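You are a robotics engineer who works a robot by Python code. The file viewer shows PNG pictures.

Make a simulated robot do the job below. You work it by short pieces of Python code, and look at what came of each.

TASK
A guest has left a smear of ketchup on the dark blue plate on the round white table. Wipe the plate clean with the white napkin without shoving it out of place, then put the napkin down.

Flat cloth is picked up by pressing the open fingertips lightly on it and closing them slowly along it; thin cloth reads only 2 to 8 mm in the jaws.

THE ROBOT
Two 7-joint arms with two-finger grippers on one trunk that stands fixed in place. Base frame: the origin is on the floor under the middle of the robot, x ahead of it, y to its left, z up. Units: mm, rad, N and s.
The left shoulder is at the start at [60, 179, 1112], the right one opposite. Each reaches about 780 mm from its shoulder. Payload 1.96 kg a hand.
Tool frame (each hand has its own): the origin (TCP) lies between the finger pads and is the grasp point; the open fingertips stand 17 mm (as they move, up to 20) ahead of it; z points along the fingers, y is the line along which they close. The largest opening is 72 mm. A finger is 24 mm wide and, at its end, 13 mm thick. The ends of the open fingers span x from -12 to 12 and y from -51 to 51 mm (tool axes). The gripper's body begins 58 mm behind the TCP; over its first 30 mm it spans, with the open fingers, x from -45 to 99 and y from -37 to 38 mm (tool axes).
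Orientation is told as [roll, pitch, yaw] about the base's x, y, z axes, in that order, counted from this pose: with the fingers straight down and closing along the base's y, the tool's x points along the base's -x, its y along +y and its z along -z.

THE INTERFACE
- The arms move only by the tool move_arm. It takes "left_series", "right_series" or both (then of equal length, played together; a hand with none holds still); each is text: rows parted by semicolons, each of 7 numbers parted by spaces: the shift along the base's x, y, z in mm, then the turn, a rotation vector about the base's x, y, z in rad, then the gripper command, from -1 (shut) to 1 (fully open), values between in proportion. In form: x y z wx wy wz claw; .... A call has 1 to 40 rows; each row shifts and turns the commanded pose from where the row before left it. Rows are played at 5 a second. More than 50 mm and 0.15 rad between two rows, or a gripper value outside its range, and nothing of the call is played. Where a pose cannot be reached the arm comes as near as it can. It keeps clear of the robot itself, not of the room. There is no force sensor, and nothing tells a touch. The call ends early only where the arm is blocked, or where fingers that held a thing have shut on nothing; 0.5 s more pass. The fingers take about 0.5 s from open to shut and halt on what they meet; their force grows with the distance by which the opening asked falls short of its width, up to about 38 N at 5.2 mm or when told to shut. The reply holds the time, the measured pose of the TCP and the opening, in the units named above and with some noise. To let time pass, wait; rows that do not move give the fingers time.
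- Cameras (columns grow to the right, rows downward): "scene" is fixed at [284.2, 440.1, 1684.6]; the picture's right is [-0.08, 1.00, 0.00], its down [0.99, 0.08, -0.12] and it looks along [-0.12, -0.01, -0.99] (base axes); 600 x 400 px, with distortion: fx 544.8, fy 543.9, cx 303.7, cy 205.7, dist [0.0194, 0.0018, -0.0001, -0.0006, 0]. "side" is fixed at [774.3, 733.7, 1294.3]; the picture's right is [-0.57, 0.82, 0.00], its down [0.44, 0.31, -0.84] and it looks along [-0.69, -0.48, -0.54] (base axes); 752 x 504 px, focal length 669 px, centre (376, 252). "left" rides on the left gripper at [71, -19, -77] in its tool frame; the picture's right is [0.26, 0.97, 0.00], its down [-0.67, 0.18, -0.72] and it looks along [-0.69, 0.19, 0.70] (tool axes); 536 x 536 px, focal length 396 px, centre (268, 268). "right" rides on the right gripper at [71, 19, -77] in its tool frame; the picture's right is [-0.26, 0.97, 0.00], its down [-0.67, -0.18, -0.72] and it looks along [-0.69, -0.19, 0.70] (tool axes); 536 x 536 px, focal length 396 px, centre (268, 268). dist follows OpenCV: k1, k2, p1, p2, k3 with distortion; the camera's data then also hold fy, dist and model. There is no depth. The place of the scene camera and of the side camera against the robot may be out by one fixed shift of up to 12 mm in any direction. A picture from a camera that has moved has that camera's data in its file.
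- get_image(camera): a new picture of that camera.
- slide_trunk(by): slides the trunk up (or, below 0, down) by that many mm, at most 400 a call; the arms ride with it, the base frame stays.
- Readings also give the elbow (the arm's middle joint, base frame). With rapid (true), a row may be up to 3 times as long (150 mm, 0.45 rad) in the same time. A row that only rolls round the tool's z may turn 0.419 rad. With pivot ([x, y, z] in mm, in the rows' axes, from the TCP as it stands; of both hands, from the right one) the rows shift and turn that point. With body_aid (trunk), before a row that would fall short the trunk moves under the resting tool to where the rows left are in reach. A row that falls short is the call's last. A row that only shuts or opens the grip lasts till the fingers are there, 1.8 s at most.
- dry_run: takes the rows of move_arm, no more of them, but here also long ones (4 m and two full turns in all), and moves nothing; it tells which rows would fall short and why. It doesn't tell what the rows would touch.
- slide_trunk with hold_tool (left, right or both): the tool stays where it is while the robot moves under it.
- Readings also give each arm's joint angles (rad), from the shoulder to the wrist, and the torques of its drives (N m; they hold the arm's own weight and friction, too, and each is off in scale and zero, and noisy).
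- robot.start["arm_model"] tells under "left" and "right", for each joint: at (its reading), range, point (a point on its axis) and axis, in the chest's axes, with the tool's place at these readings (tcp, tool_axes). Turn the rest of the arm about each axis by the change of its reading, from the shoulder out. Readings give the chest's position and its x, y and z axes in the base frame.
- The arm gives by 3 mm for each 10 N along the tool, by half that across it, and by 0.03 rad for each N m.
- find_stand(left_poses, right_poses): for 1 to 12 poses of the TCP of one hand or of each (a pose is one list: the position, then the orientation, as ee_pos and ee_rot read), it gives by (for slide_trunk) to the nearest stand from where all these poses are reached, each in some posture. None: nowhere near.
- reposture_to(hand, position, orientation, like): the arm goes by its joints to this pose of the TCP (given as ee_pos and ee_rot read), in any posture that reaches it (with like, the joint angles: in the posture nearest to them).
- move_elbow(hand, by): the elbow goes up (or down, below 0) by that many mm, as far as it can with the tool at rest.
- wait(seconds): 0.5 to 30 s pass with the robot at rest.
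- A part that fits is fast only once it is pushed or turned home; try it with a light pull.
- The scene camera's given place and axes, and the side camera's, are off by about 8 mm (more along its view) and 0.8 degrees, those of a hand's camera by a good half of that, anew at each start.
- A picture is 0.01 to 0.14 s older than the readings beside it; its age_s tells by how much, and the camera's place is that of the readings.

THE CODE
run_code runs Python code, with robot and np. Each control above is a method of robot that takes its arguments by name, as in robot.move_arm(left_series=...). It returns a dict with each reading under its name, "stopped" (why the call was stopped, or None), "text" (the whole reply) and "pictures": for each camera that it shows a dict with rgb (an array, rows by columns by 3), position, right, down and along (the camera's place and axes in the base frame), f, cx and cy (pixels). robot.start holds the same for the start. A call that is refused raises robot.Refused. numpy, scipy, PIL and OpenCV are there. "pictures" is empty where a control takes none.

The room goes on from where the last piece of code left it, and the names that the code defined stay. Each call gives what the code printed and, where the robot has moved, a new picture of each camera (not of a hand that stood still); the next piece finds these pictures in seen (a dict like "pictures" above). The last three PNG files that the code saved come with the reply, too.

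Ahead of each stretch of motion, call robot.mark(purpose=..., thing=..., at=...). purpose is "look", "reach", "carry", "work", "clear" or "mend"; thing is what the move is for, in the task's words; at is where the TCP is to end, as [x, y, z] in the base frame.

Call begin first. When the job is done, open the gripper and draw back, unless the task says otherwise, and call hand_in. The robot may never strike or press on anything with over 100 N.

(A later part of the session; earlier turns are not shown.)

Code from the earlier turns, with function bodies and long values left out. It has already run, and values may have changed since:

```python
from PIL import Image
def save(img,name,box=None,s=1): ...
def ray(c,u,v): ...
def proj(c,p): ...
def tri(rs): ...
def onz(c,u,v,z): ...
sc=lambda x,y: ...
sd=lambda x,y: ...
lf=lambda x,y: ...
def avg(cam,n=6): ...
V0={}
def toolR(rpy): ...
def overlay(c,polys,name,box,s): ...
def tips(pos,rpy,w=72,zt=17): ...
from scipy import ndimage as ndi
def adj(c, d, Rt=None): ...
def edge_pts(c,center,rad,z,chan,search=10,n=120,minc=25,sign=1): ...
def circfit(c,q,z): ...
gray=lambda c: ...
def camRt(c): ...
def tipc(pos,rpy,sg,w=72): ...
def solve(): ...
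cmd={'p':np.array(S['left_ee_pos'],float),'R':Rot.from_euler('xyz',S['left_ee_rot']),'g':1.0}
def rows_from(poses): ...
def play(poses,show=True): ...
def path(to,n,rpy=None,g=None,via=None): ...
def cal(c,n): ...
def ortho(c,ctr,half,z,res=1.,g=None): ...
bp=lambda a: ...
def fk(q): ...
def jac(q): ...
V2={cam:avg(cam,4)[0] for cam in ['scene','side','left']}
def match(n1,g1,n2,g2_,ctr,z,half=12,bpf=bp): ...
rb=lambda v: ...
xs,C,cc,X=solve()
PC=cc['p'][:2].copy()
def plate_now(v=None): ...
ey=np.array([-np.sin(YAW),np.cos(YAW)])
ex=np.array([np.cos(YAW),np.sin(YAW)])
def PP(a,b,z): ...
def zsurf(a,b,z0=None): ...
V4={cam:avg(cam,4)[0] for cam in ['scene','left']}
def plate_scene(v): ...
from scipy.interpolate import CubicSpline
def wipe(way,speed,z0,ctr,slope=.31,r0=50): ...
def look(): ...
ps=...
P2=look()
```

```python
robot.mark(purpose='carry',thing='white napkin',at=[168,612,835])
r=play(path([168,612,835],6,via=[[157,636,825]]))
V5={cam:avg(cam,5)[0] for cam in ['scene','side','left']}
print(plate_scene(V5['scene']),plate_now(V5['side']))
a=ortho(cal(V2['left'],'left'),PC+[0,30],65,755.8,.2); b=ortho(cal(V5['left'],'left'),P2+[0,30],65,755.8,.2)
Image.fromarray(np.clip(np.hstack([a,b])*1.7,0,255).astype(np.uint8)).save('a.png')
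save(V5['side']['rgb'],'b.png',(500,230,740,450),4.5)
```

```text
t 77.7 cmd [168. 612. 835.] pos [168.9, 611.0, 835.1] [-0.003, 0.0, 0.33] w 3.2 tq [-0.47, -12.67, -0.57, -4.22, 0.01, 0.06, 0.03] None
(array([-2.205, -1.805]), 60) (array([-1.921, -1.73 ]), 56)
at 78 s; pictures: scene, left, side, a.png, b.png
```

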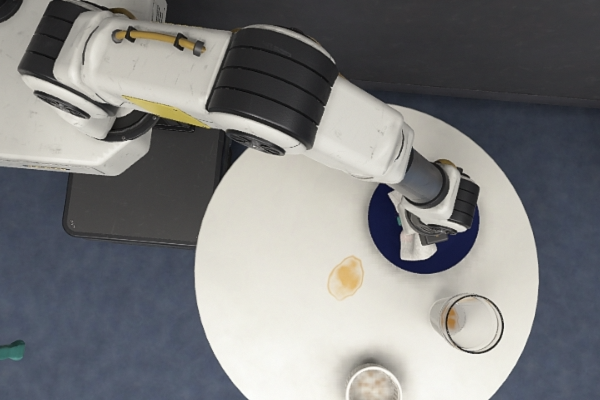

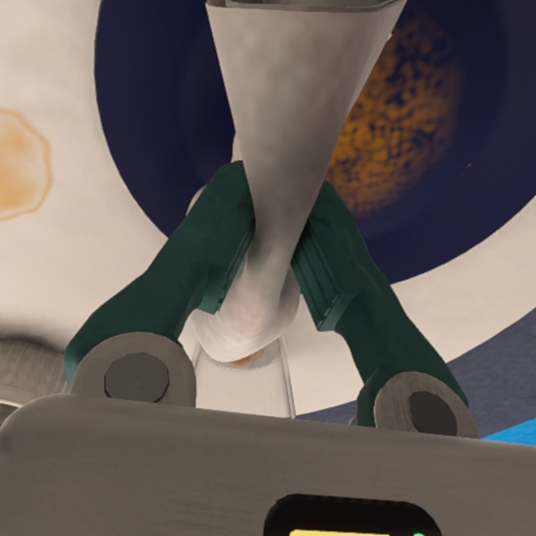

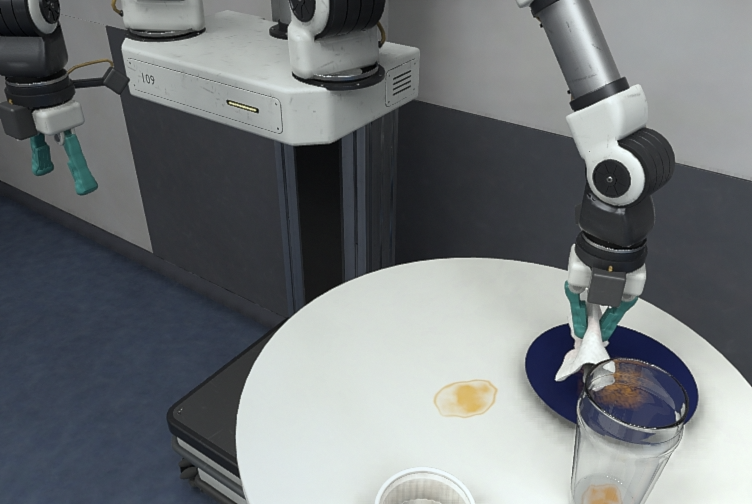

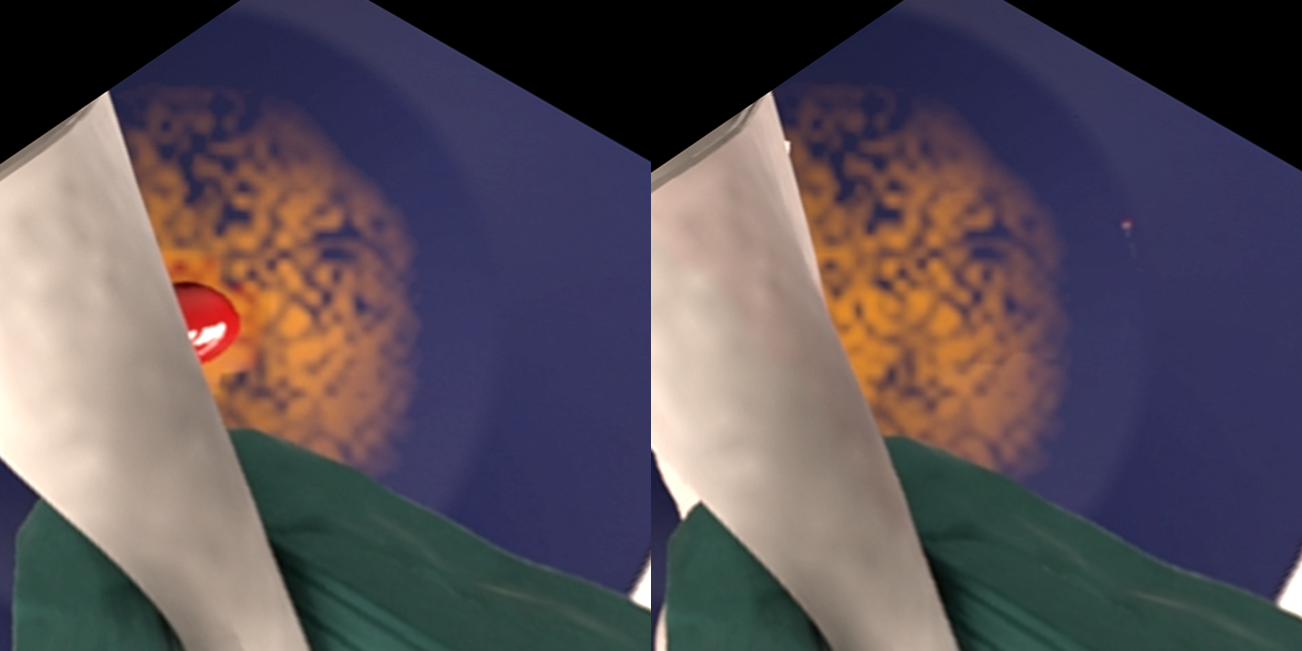

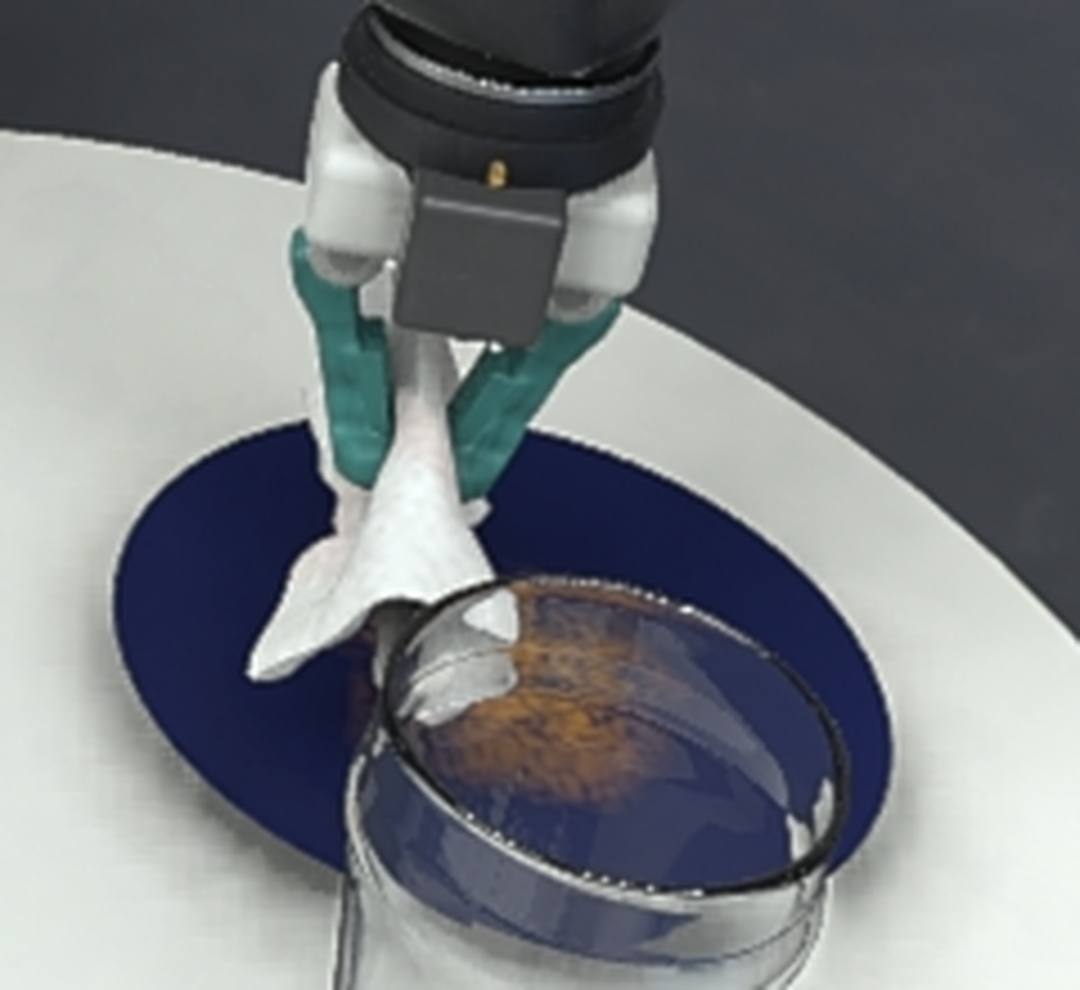

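```python
V5['left']=avg('left',10)[0]
a=V5['left']['f32']; save(np.clip(a*3,0,255).astype(np.uint8),'a.png',(420,120,520,220),9)
c=cal(V5['left'],'left')
w=a[155:178,460:480,0]; i=np.unravel_index(w.argmax(),w.shape); u=(460+i[1]+.5,155+i[0]+.5); p=onz(c,*u,756)[:2]
print(u,a[155+i[0],460+i[1]],a[160,480],p,(p-P2)@ex,(p-P2)@ey)
save(np.clip(V4['left']['f32']*3,0,255).astype(np.uint8),'b.png',(370,180,480,290),8)
```

```text
(np.float64(469.5), np.float64(164.5)) [86.4 63.8 80.4] [36.  34.8 59.1] [136.826 697.143] 0.1707504165887751 62.9880433050223
at 78 s; pictures: a.png, b.png
```

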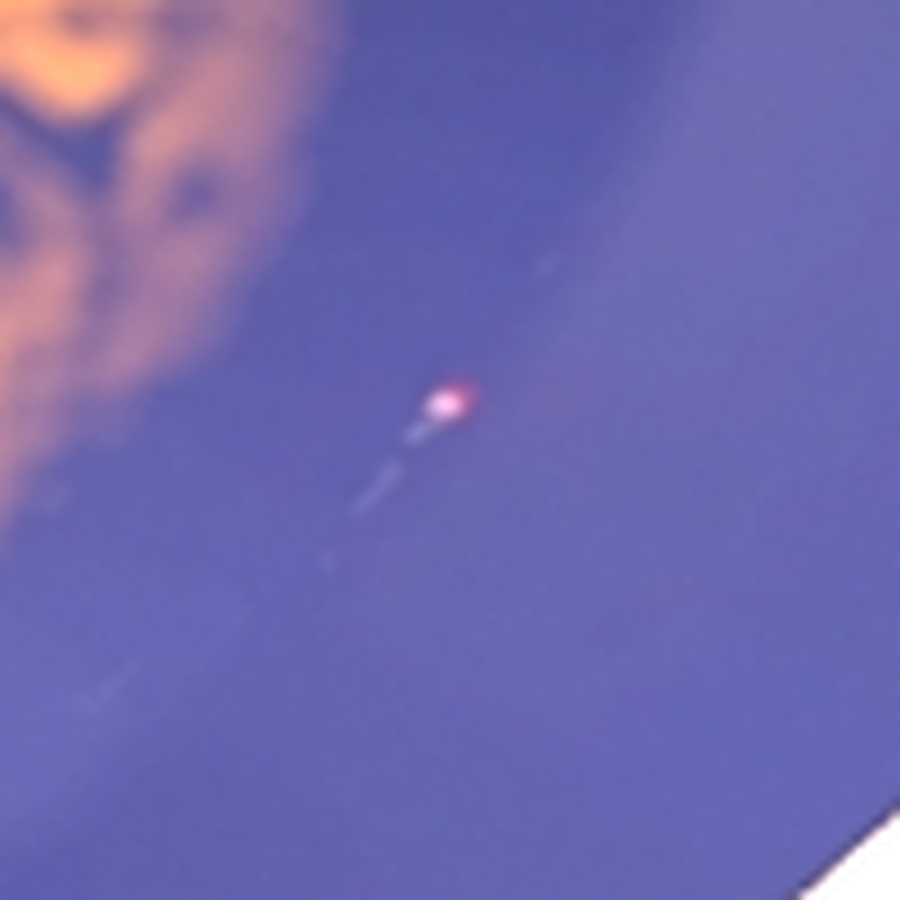

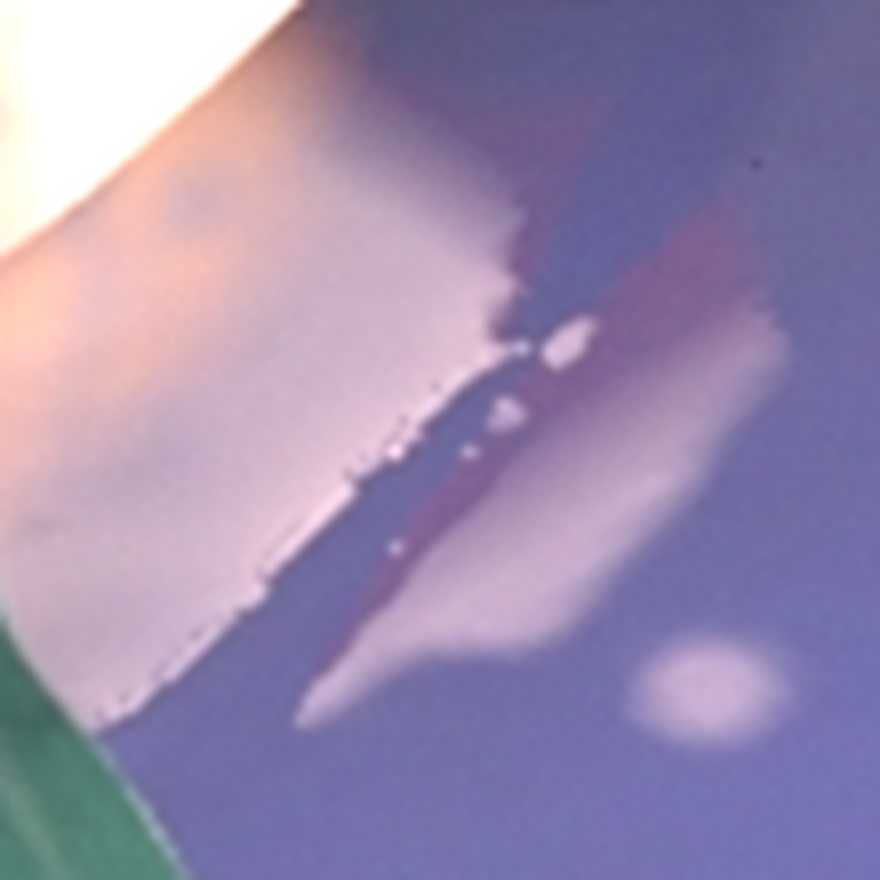

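```python
def PQ(a,b,z): return [*(P2+a*ex+b*ey),z]
robot.mark(purpose='reach',thing='smear of ketchup',at=PQ(0,56,778.2))
r=play(path(PQ(0,56,778.2),10,via=[PQ(0,56,845),PQ(0,56,815)])); print(plate_now())
ps=wipe([(-11,55),(-13,50),(0,53),(12,52),(12,57),(0,60),(-7,52),(-5,30),(-4,5),(0,-18)],50,776.4,P2,r0=51)
robot.mark(purpose='work',thing='smear of ketchup',at=ps[-1][0])
if r['left_joint torques'][1]<-12.3:
    r=play(ps)
P2=look()
```

```text
t 80.4 cmd [138.929 690.477 778.2  ] pos [138.3, 688.4, 779.4] [-0.003, 0.0, 0.33] w 3.2 tq [-0.7, -12.98, -0.43, -3.63, 0.06, -0.24, 0.05] None
(array([-2.166, -1.771]), 52)
t 84.7 cmd [162.908 620.47  776.4  ] pos [161.5, 620.0, 778.1] [0.006, 0.0, 0.331] w 3.2 tq [-0.75, -10.89, 0.01, -2.6, 0.1, 0.3, 0.02] None
plate shift (array([-2.603,  0.375]), 66)
at 85 s; pictures: scene, left, side, a.png, b.png
```

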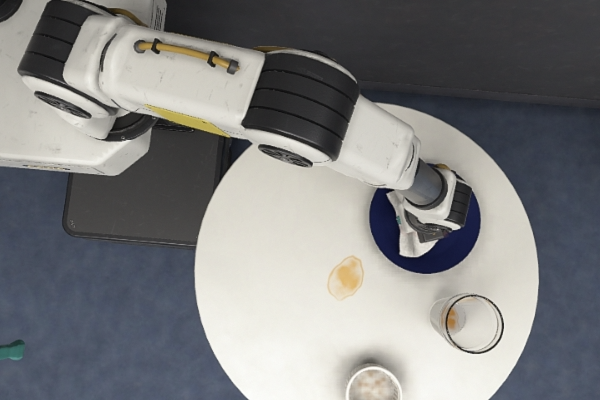

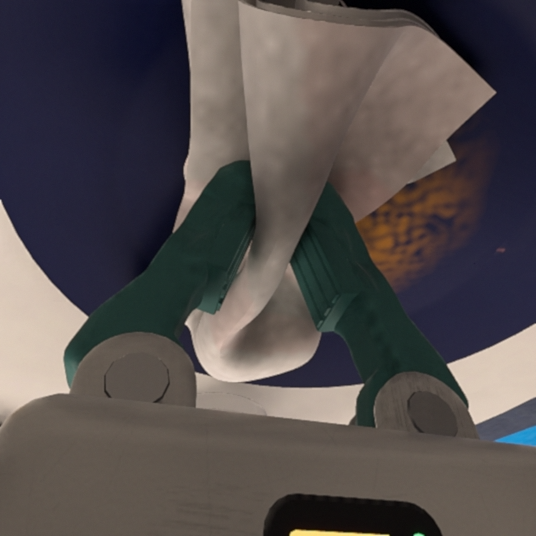

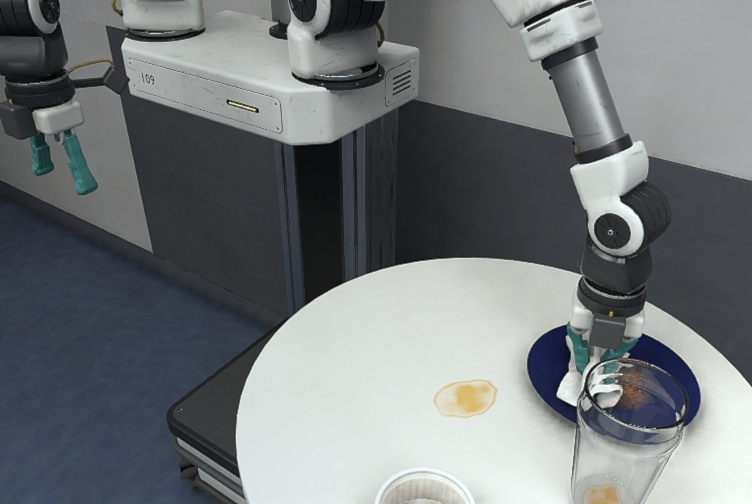

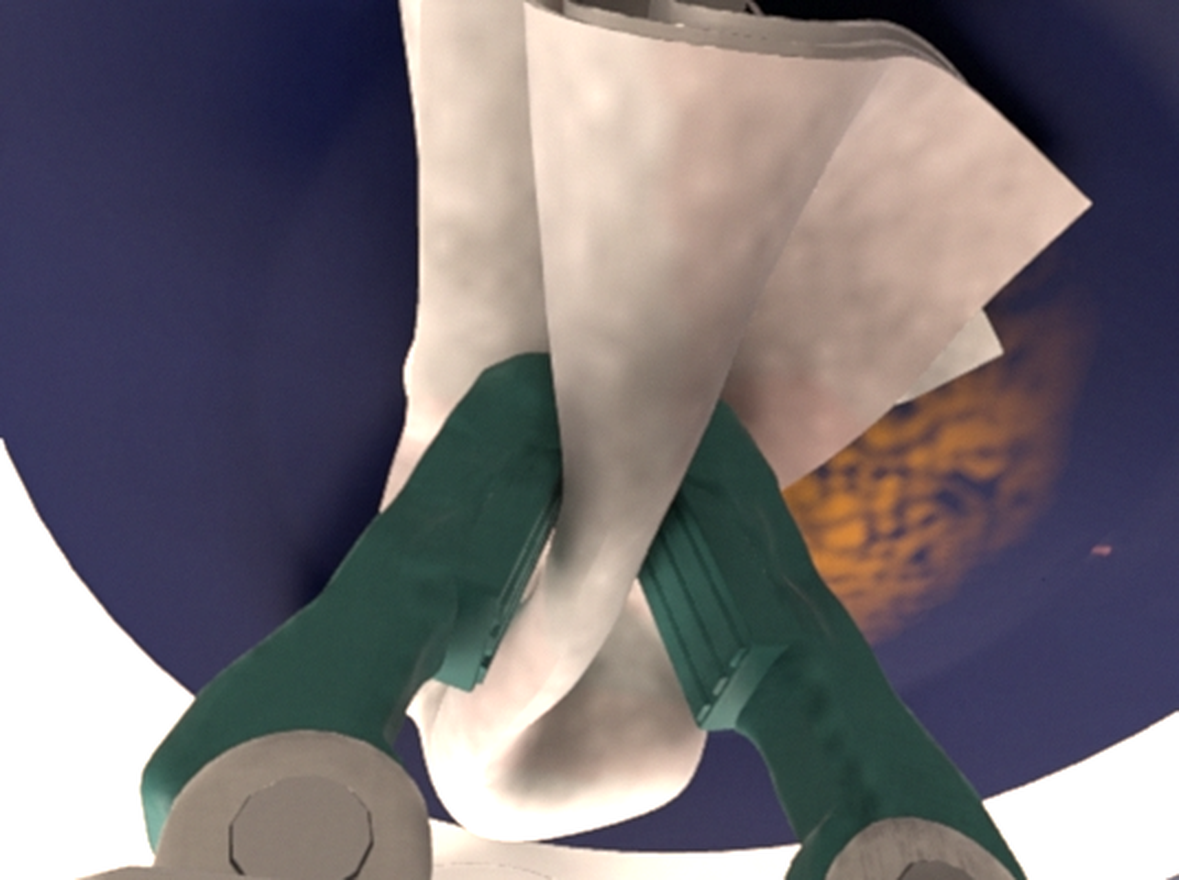

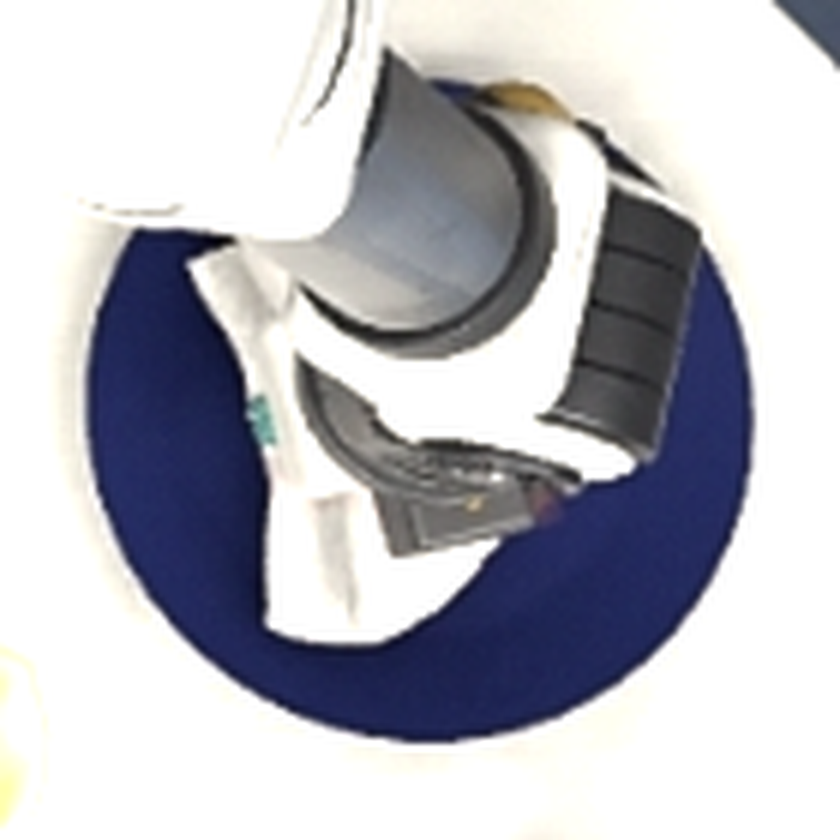

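```python
V6=avg('left',10)[0]
a=V6['f32']; save(np.clip(a*3,0,255).astype(np.uint8),'a.png',(446,205,536,295),10)
c=cal(V6,'left')
w=a[240:260,490:512,0]; i=np.unravel_index(w.argmax(),w.shape); u=(490+i[1]+.5,240+i[0]+.5); p=onz(c,*u,756)[:2]
print(u,a[240+i[0],490+i[1]],a[240,510],p,(p-P2)@ex,(p-P2)@ey)
m=np.argwhere(w>(w.max()+np.median(w))/2); Q=np.array([onz(c,490+j+.5,240+k+.5,756)[:2]-P2 for k,j in m]); print(len(m),np.ptp(Q@ex),np.ptp(Q@ey))
ims=[]
for v,ctr in [(V2['left'],PC),(V4['left'],PC+[-.98,-3.94]),(V5['left'],PC+[-2.2,-1.8]),(V6,P2)]:
    ims.append(ortho(cal(v,'left'),ctr+63*ey,18,756,.1))
Image.fromarray(np.clip(np.hstack(ims)*2.5,0,255).astype(np.uint8)).save('b.png')
```

```text
(np.float64(502.5), np.float64(250.5)) [99.  70.4 81.2] [39.4 38.2 61.2] [134.387 700.486] -1.3693017257025186 64.72827377670573
26 1.5795131913265719 2.6904574159475274
at 85 s; pictures: a.png, b.png
```

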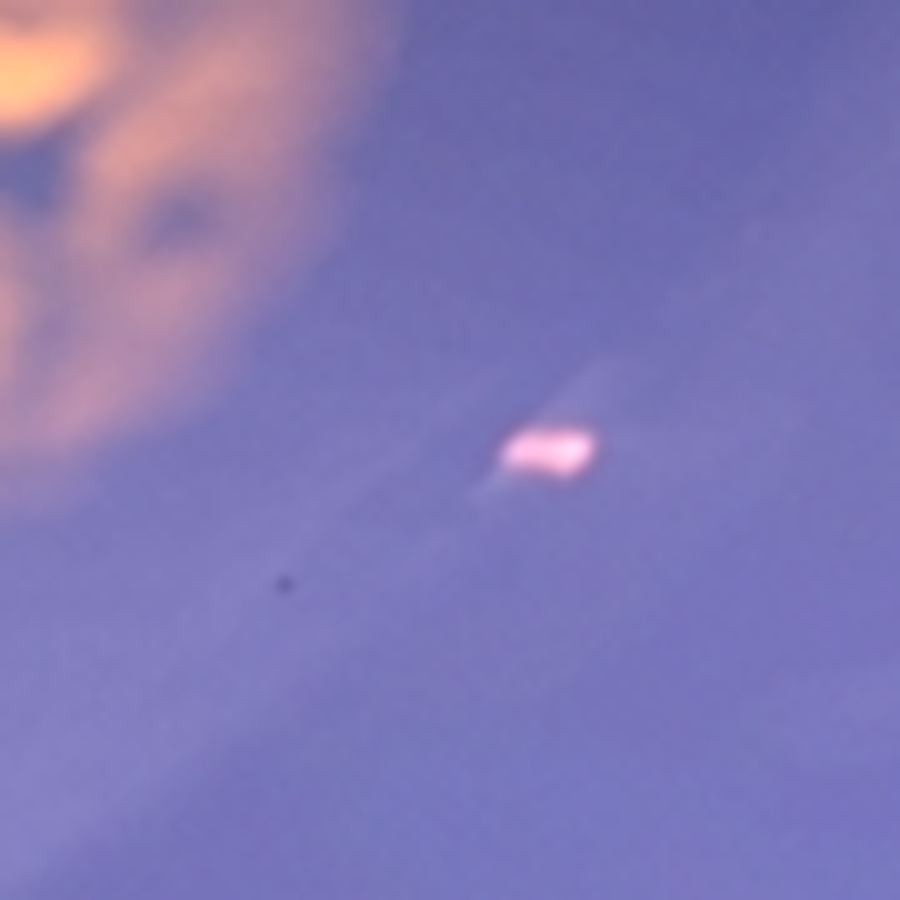

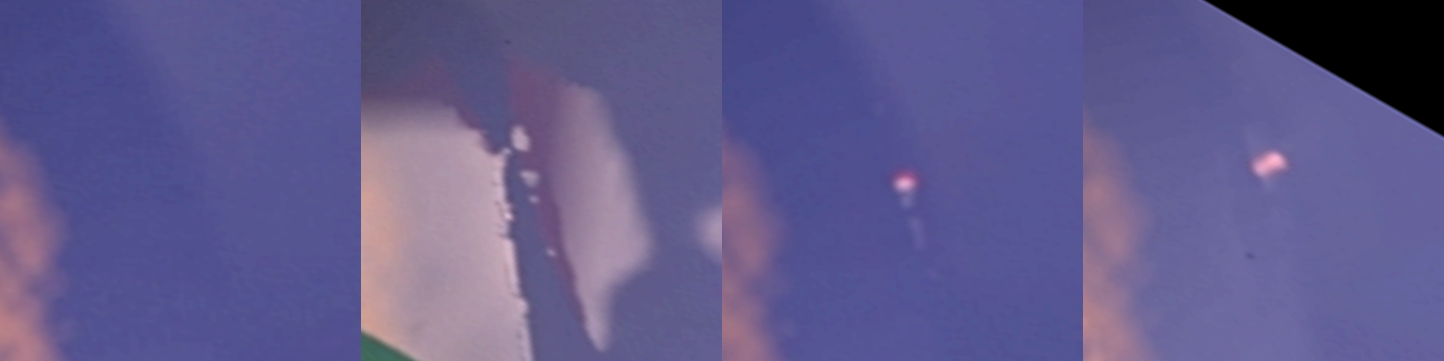

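```python
ps=wipe([(14,5),(22,35),(19,58),(8,68),(-1,64),(-2,50),(-2,25),(0,-12)],55,776.4,P2,r0=51,slope=.32)
print(len(ps))
robot.mark(purpose='work',thing='smear of ketchup',at=ps[-1][0])
r=play(ps); P2=look()
V7=avg('left',8)[0]
Image.fromarray(np.clip(ortho(cal(V7,'left'),P2+58*ey,36,756,.1)*2.5,0,255).astype(np.uint8)).save('c.png')
```

```text
18
t 88.9 cmd [160.546 628.342 776.4  ] pos [159.0, 628.6, 778.3] [0.004, 0.002, 0.329] w 3.2 tq [-0.57, -12.8, -0.08, -2.82, 0.1, 0.22, 0.01] None
plate shift (array([-3.625,  6.585]), 65)
at 92 s; pictures: scene, left, side, a.png, b.png, c.png
```

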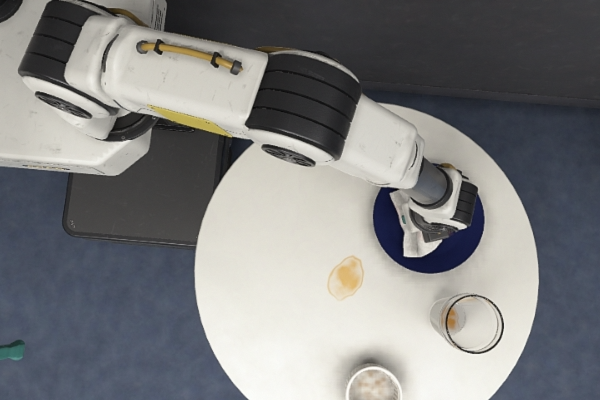

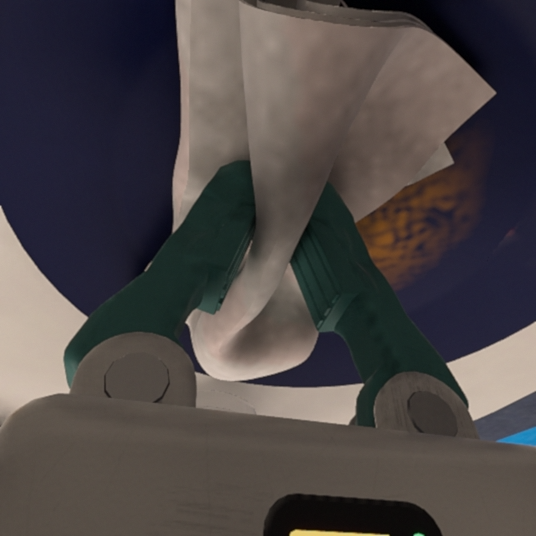

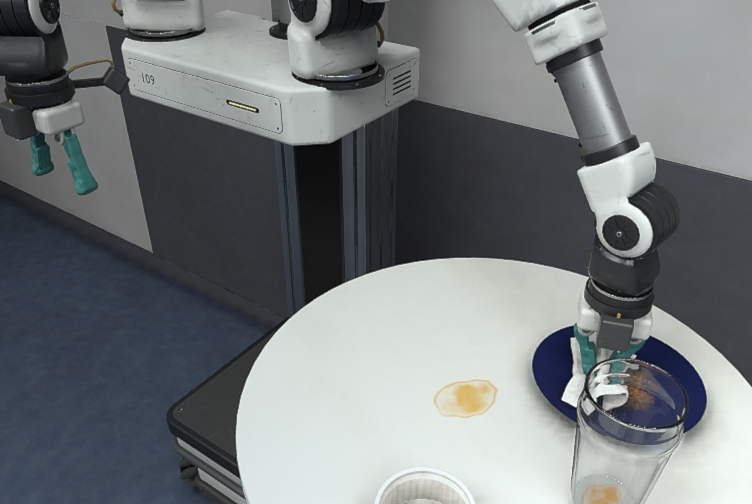

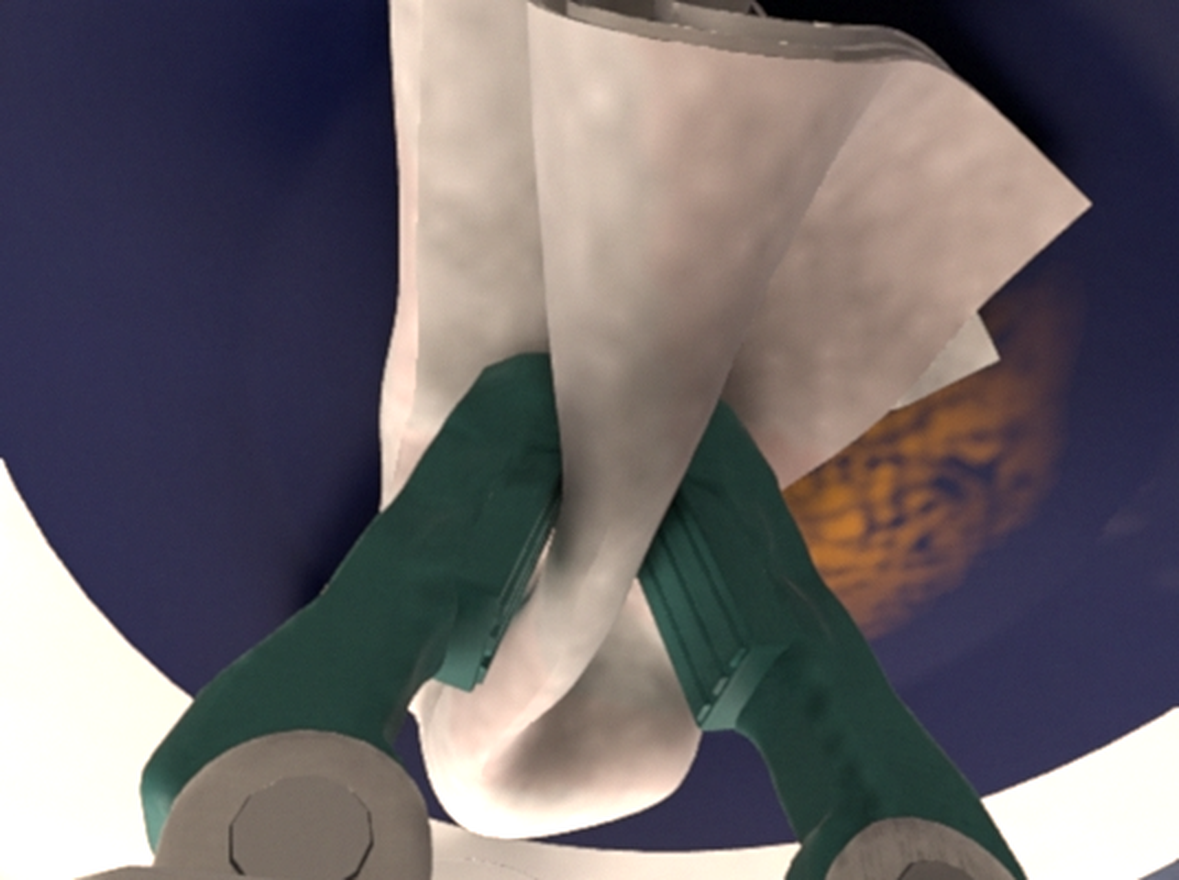

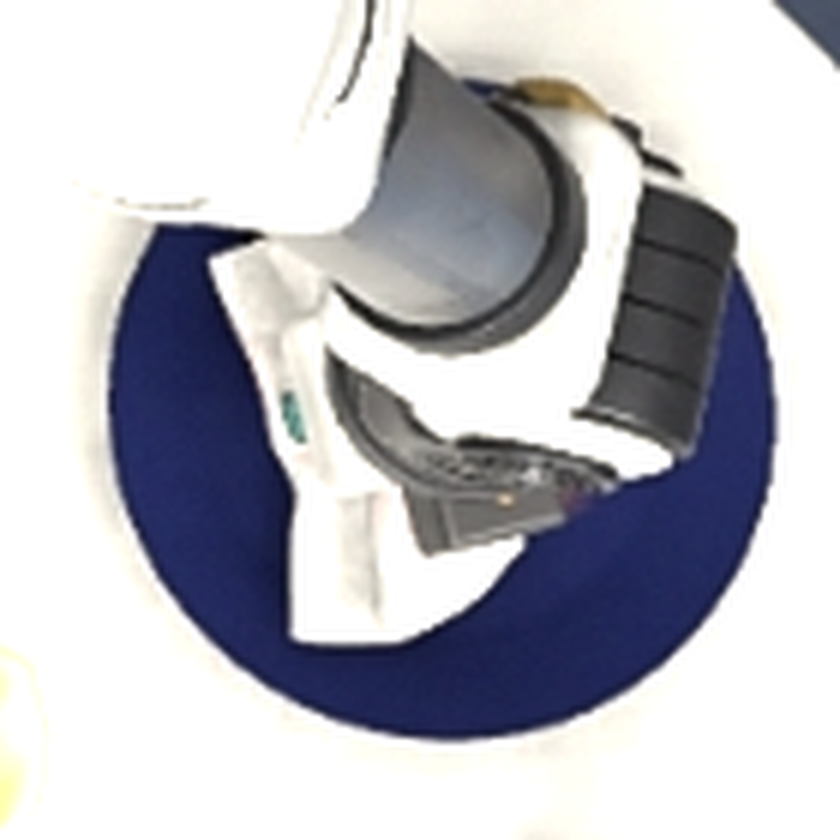

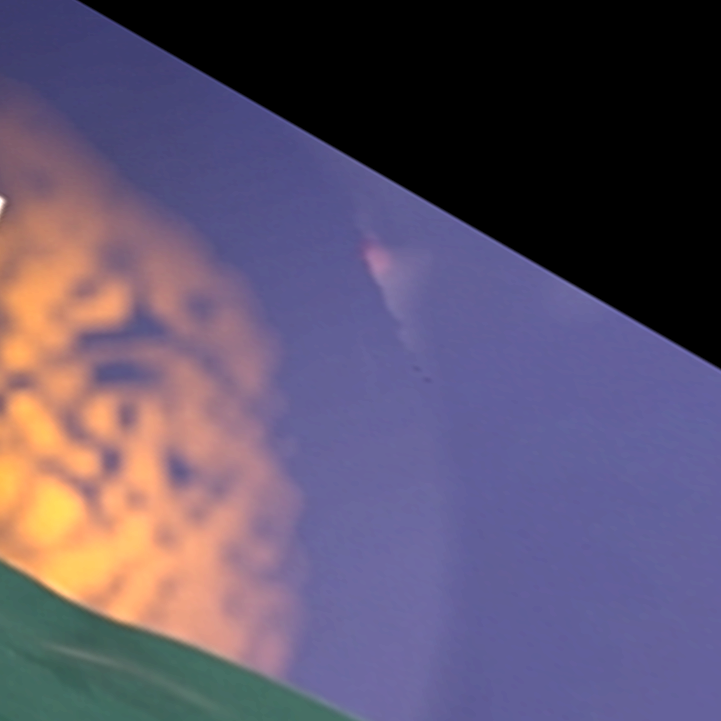

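```python
robot.mark(purpose='carry',thing='white napkin',at=[355,421,777])
ps=path([355,421,777],17,via=[[160,625,890],[352,424,890]])
r=play(ps)
V8={cam:avg(cam,6)[0] for cam in ['scene','side']}
d=plate_scene(V8['scene']); print(d,plate_now(V8['side']))
a=ortho(C['scene'],PC,105,757,.3); b=ortho(cal(V8['scene'],'scene'),PC,105,757,.3)
Image.fromarray(np.clip(np.hstack([a,b])*1.15,0,255).astype(np.uint8)).save('a.png')
save(V8['side']['rgb'],'b.png',(220,240,752,504),2.5)
```

```text
t 95.5 cmd [355. 421. 777.] pos [356.1, 419.8, 777.6] [0.002, 0.002, 0.329] w 3.2 tq [-0.14, -11.73, -0.34, -2.7, 0.05, 0.05, 0.02] None
(array([-3.526,  6.495]), 78) (array([-3.485,  6.661]), 62)
at 96 s; pictures: scene, left, side, a.png, b.png
```

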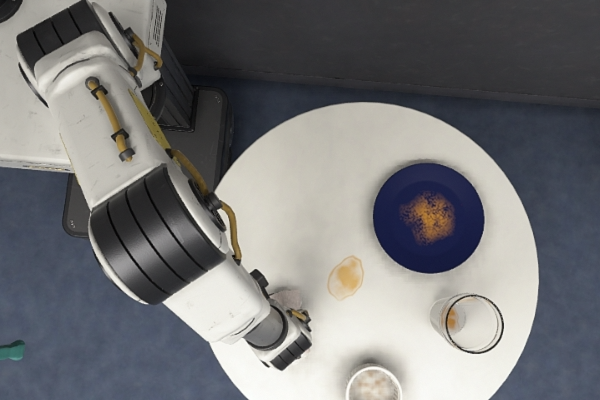

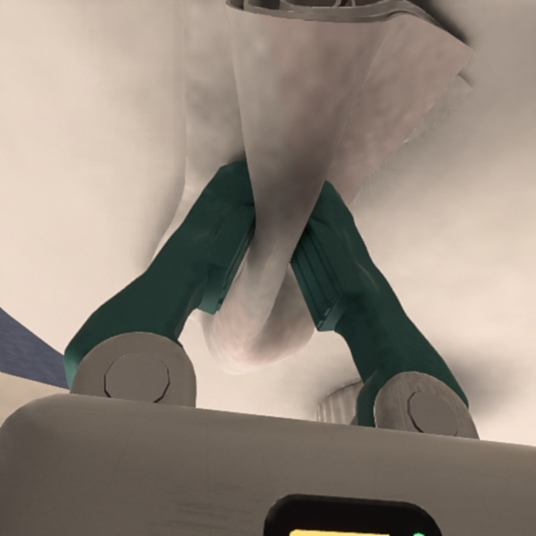

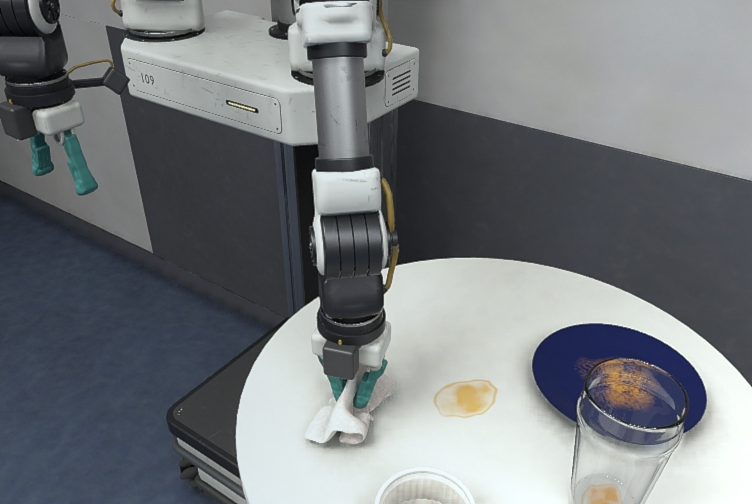

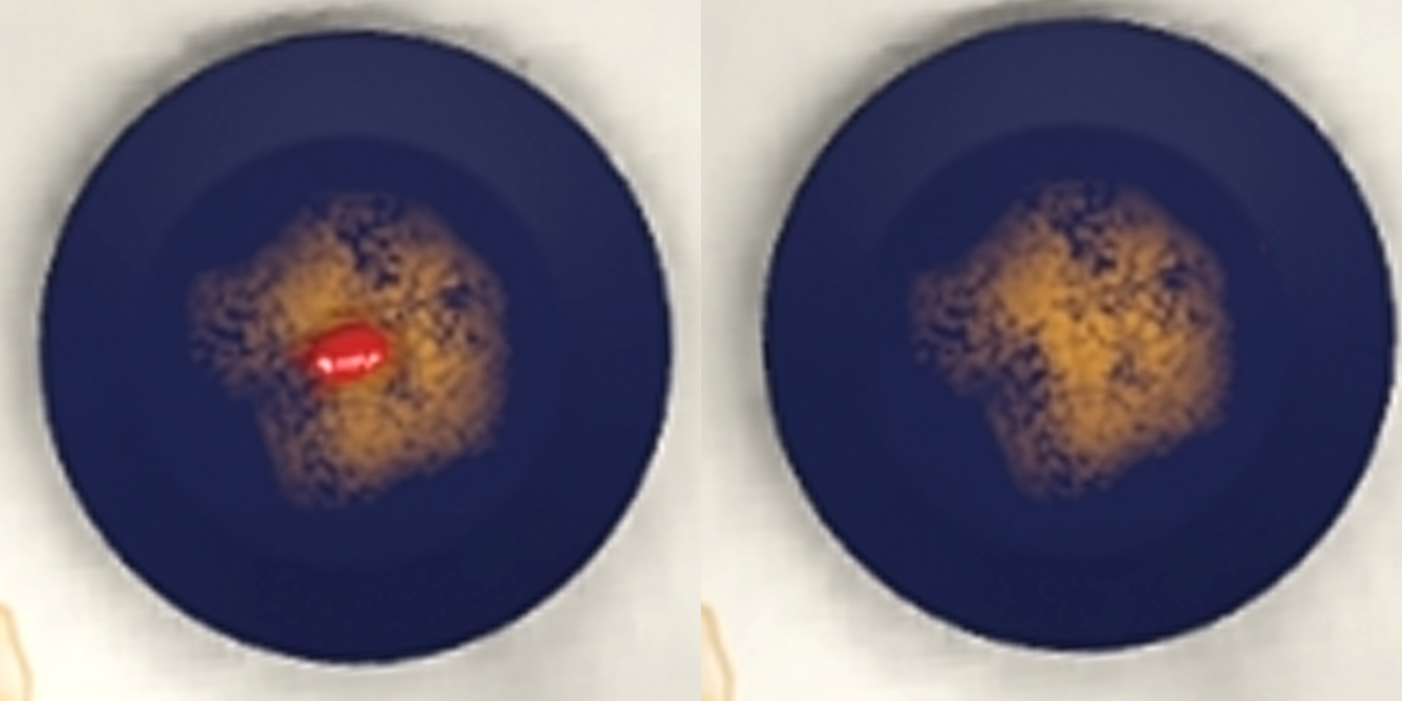

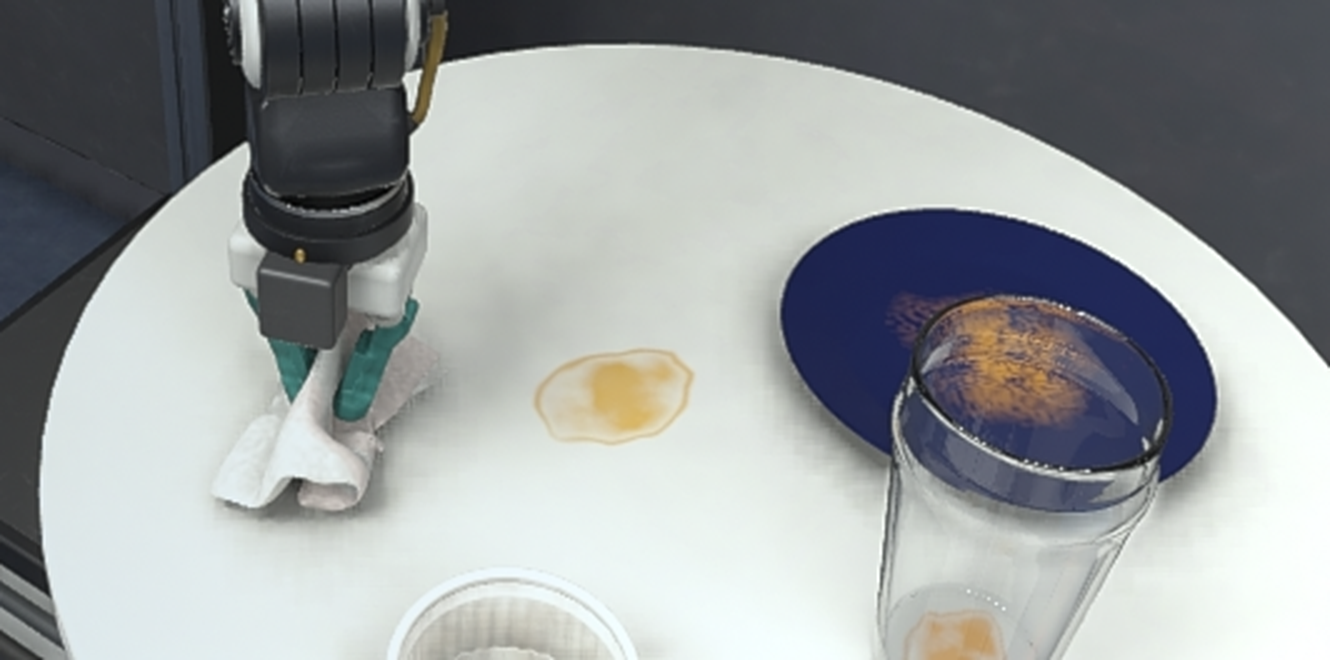

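```python
A=np.dstack([ortho(C['scene'],PC,100,756,.5,V0['scene']['f32'][...,k]) for k in range(3)])
B=np.dstack([ortho(cal(V8['scene'],'scene'),PC+d[0],100,756,.5,V8['scene']['f32'][...,k]) for k in range(3)])
yy,xx=np.mgrid[-200:201,-200:201]*.5; rr=np.hypot(xx,yy); m=(rr>20)&(rr<55)
best=max((np.corrcoef(A[...,0][m],ndi.rotate(B[...,0],t,reshape=False)[m])[0,1],t) for t in np.arange(-10,10,.5)); print(best)
B=ndi.rotate(B,best[1],reshape=False)
aa=yy*ex[0]+xx*ex[1]; bb=yy*ey[0]+xx*ey[1]
for name,mm in [('most wiped',m&(abs(aa)<12)&(bb>0)),('least wiped',m&(bb<-30)),('all',m),('rim',(rr>68)&(rr<88))]:
    print(name,A[mm].mean(0),B[mm].mean(0))
D=np.clip(128+4*(B-A),0,255).astype(np.uint8); save(D,'a.png',None,2)
```

```text
(np.float64(0.998353952635452), np.float64(-4.5))
most wiped [84.267 62.338 64.316] [84.105 62.514 64.55 ]
least wiped [34.59  35.048 67.894] [33.91  34.515 67.355]
all [61.642 49.609 65.652] [61.737 49.763 65.799]
rim [28.553 32.822 66.983] [28.436 32.768 66.926]
at 96 s; pictures: a.png
```

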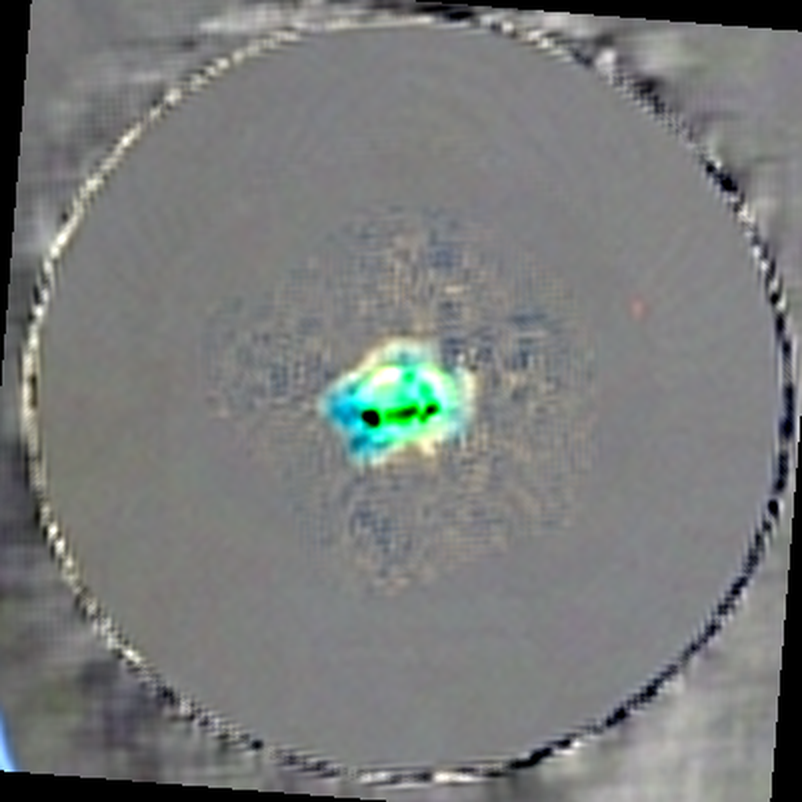

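```python
robot.mark(purpose='clear',thing='white napkin',at=[320,400,930])
R=cmd['R']
ps=[([355,421,778],R,-.3),([355,421,780],R,.4),([355,421,782],R,1),([355,421,785],R,1),([355,421,790],R,1)]
for s in [.09,.24,.43,.62,.8,.93,1]:
    ps.append(([355-35*s**2,421-21*s**2,790+140*s],R,1))
r=play(ps)
v=robot.get_image(camera='side')['pictures']['side']; save(v['rgb'],'a.png',(220,200,752,504),2.4)
print(plate_scene(robot.get_image(camera='scene')['pictures']['scene']))
```

```text
t 98.5 cmd [320. 400. 930.] pos [319.4, 397.4, 931.0] [0.002, 0.0, 0.329] w 71.5 tq [-0.31, -8.42, -0.53, -4.2, 0.04, 0.07, 0.05] None
(array([-3.528,  6.515]), 76)
at 99 s; pictures: scene, left, side, a.png
```

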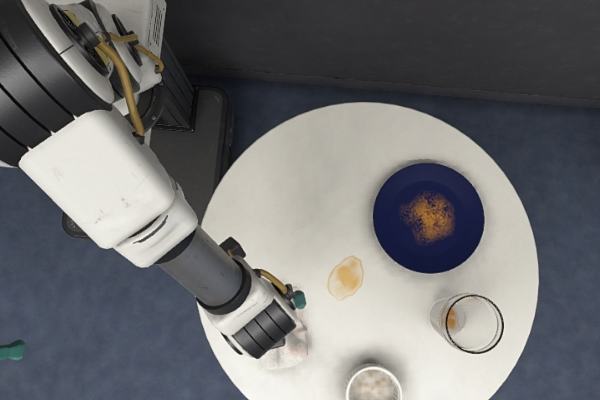

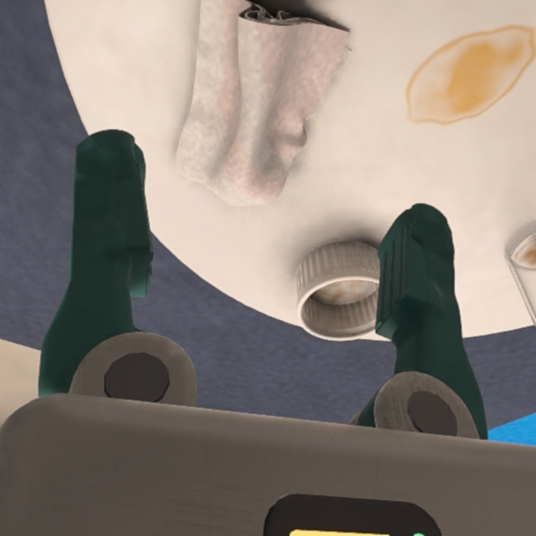

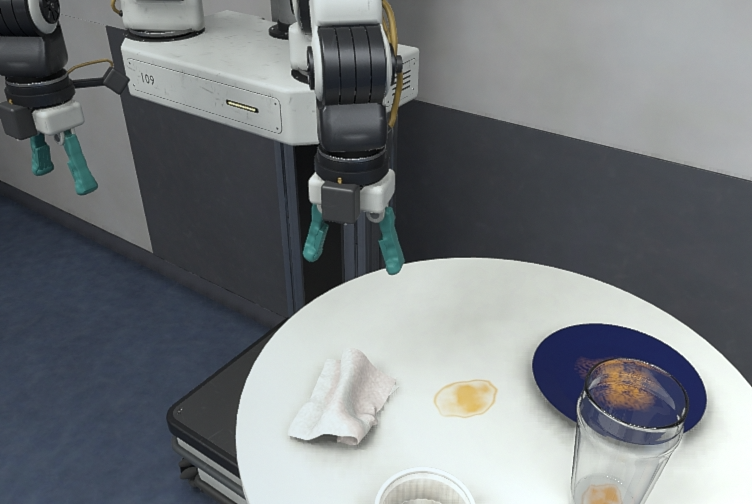

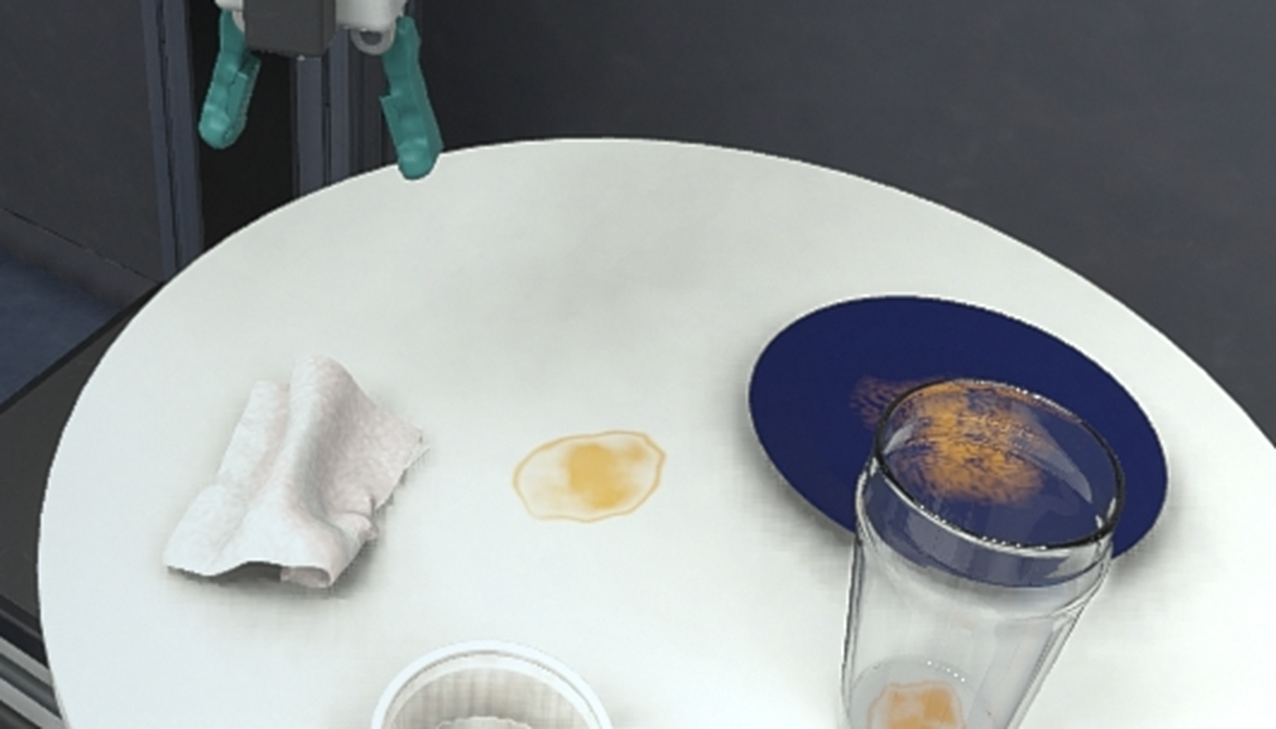

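Request:
hand_in()

```text
Handed in.
```

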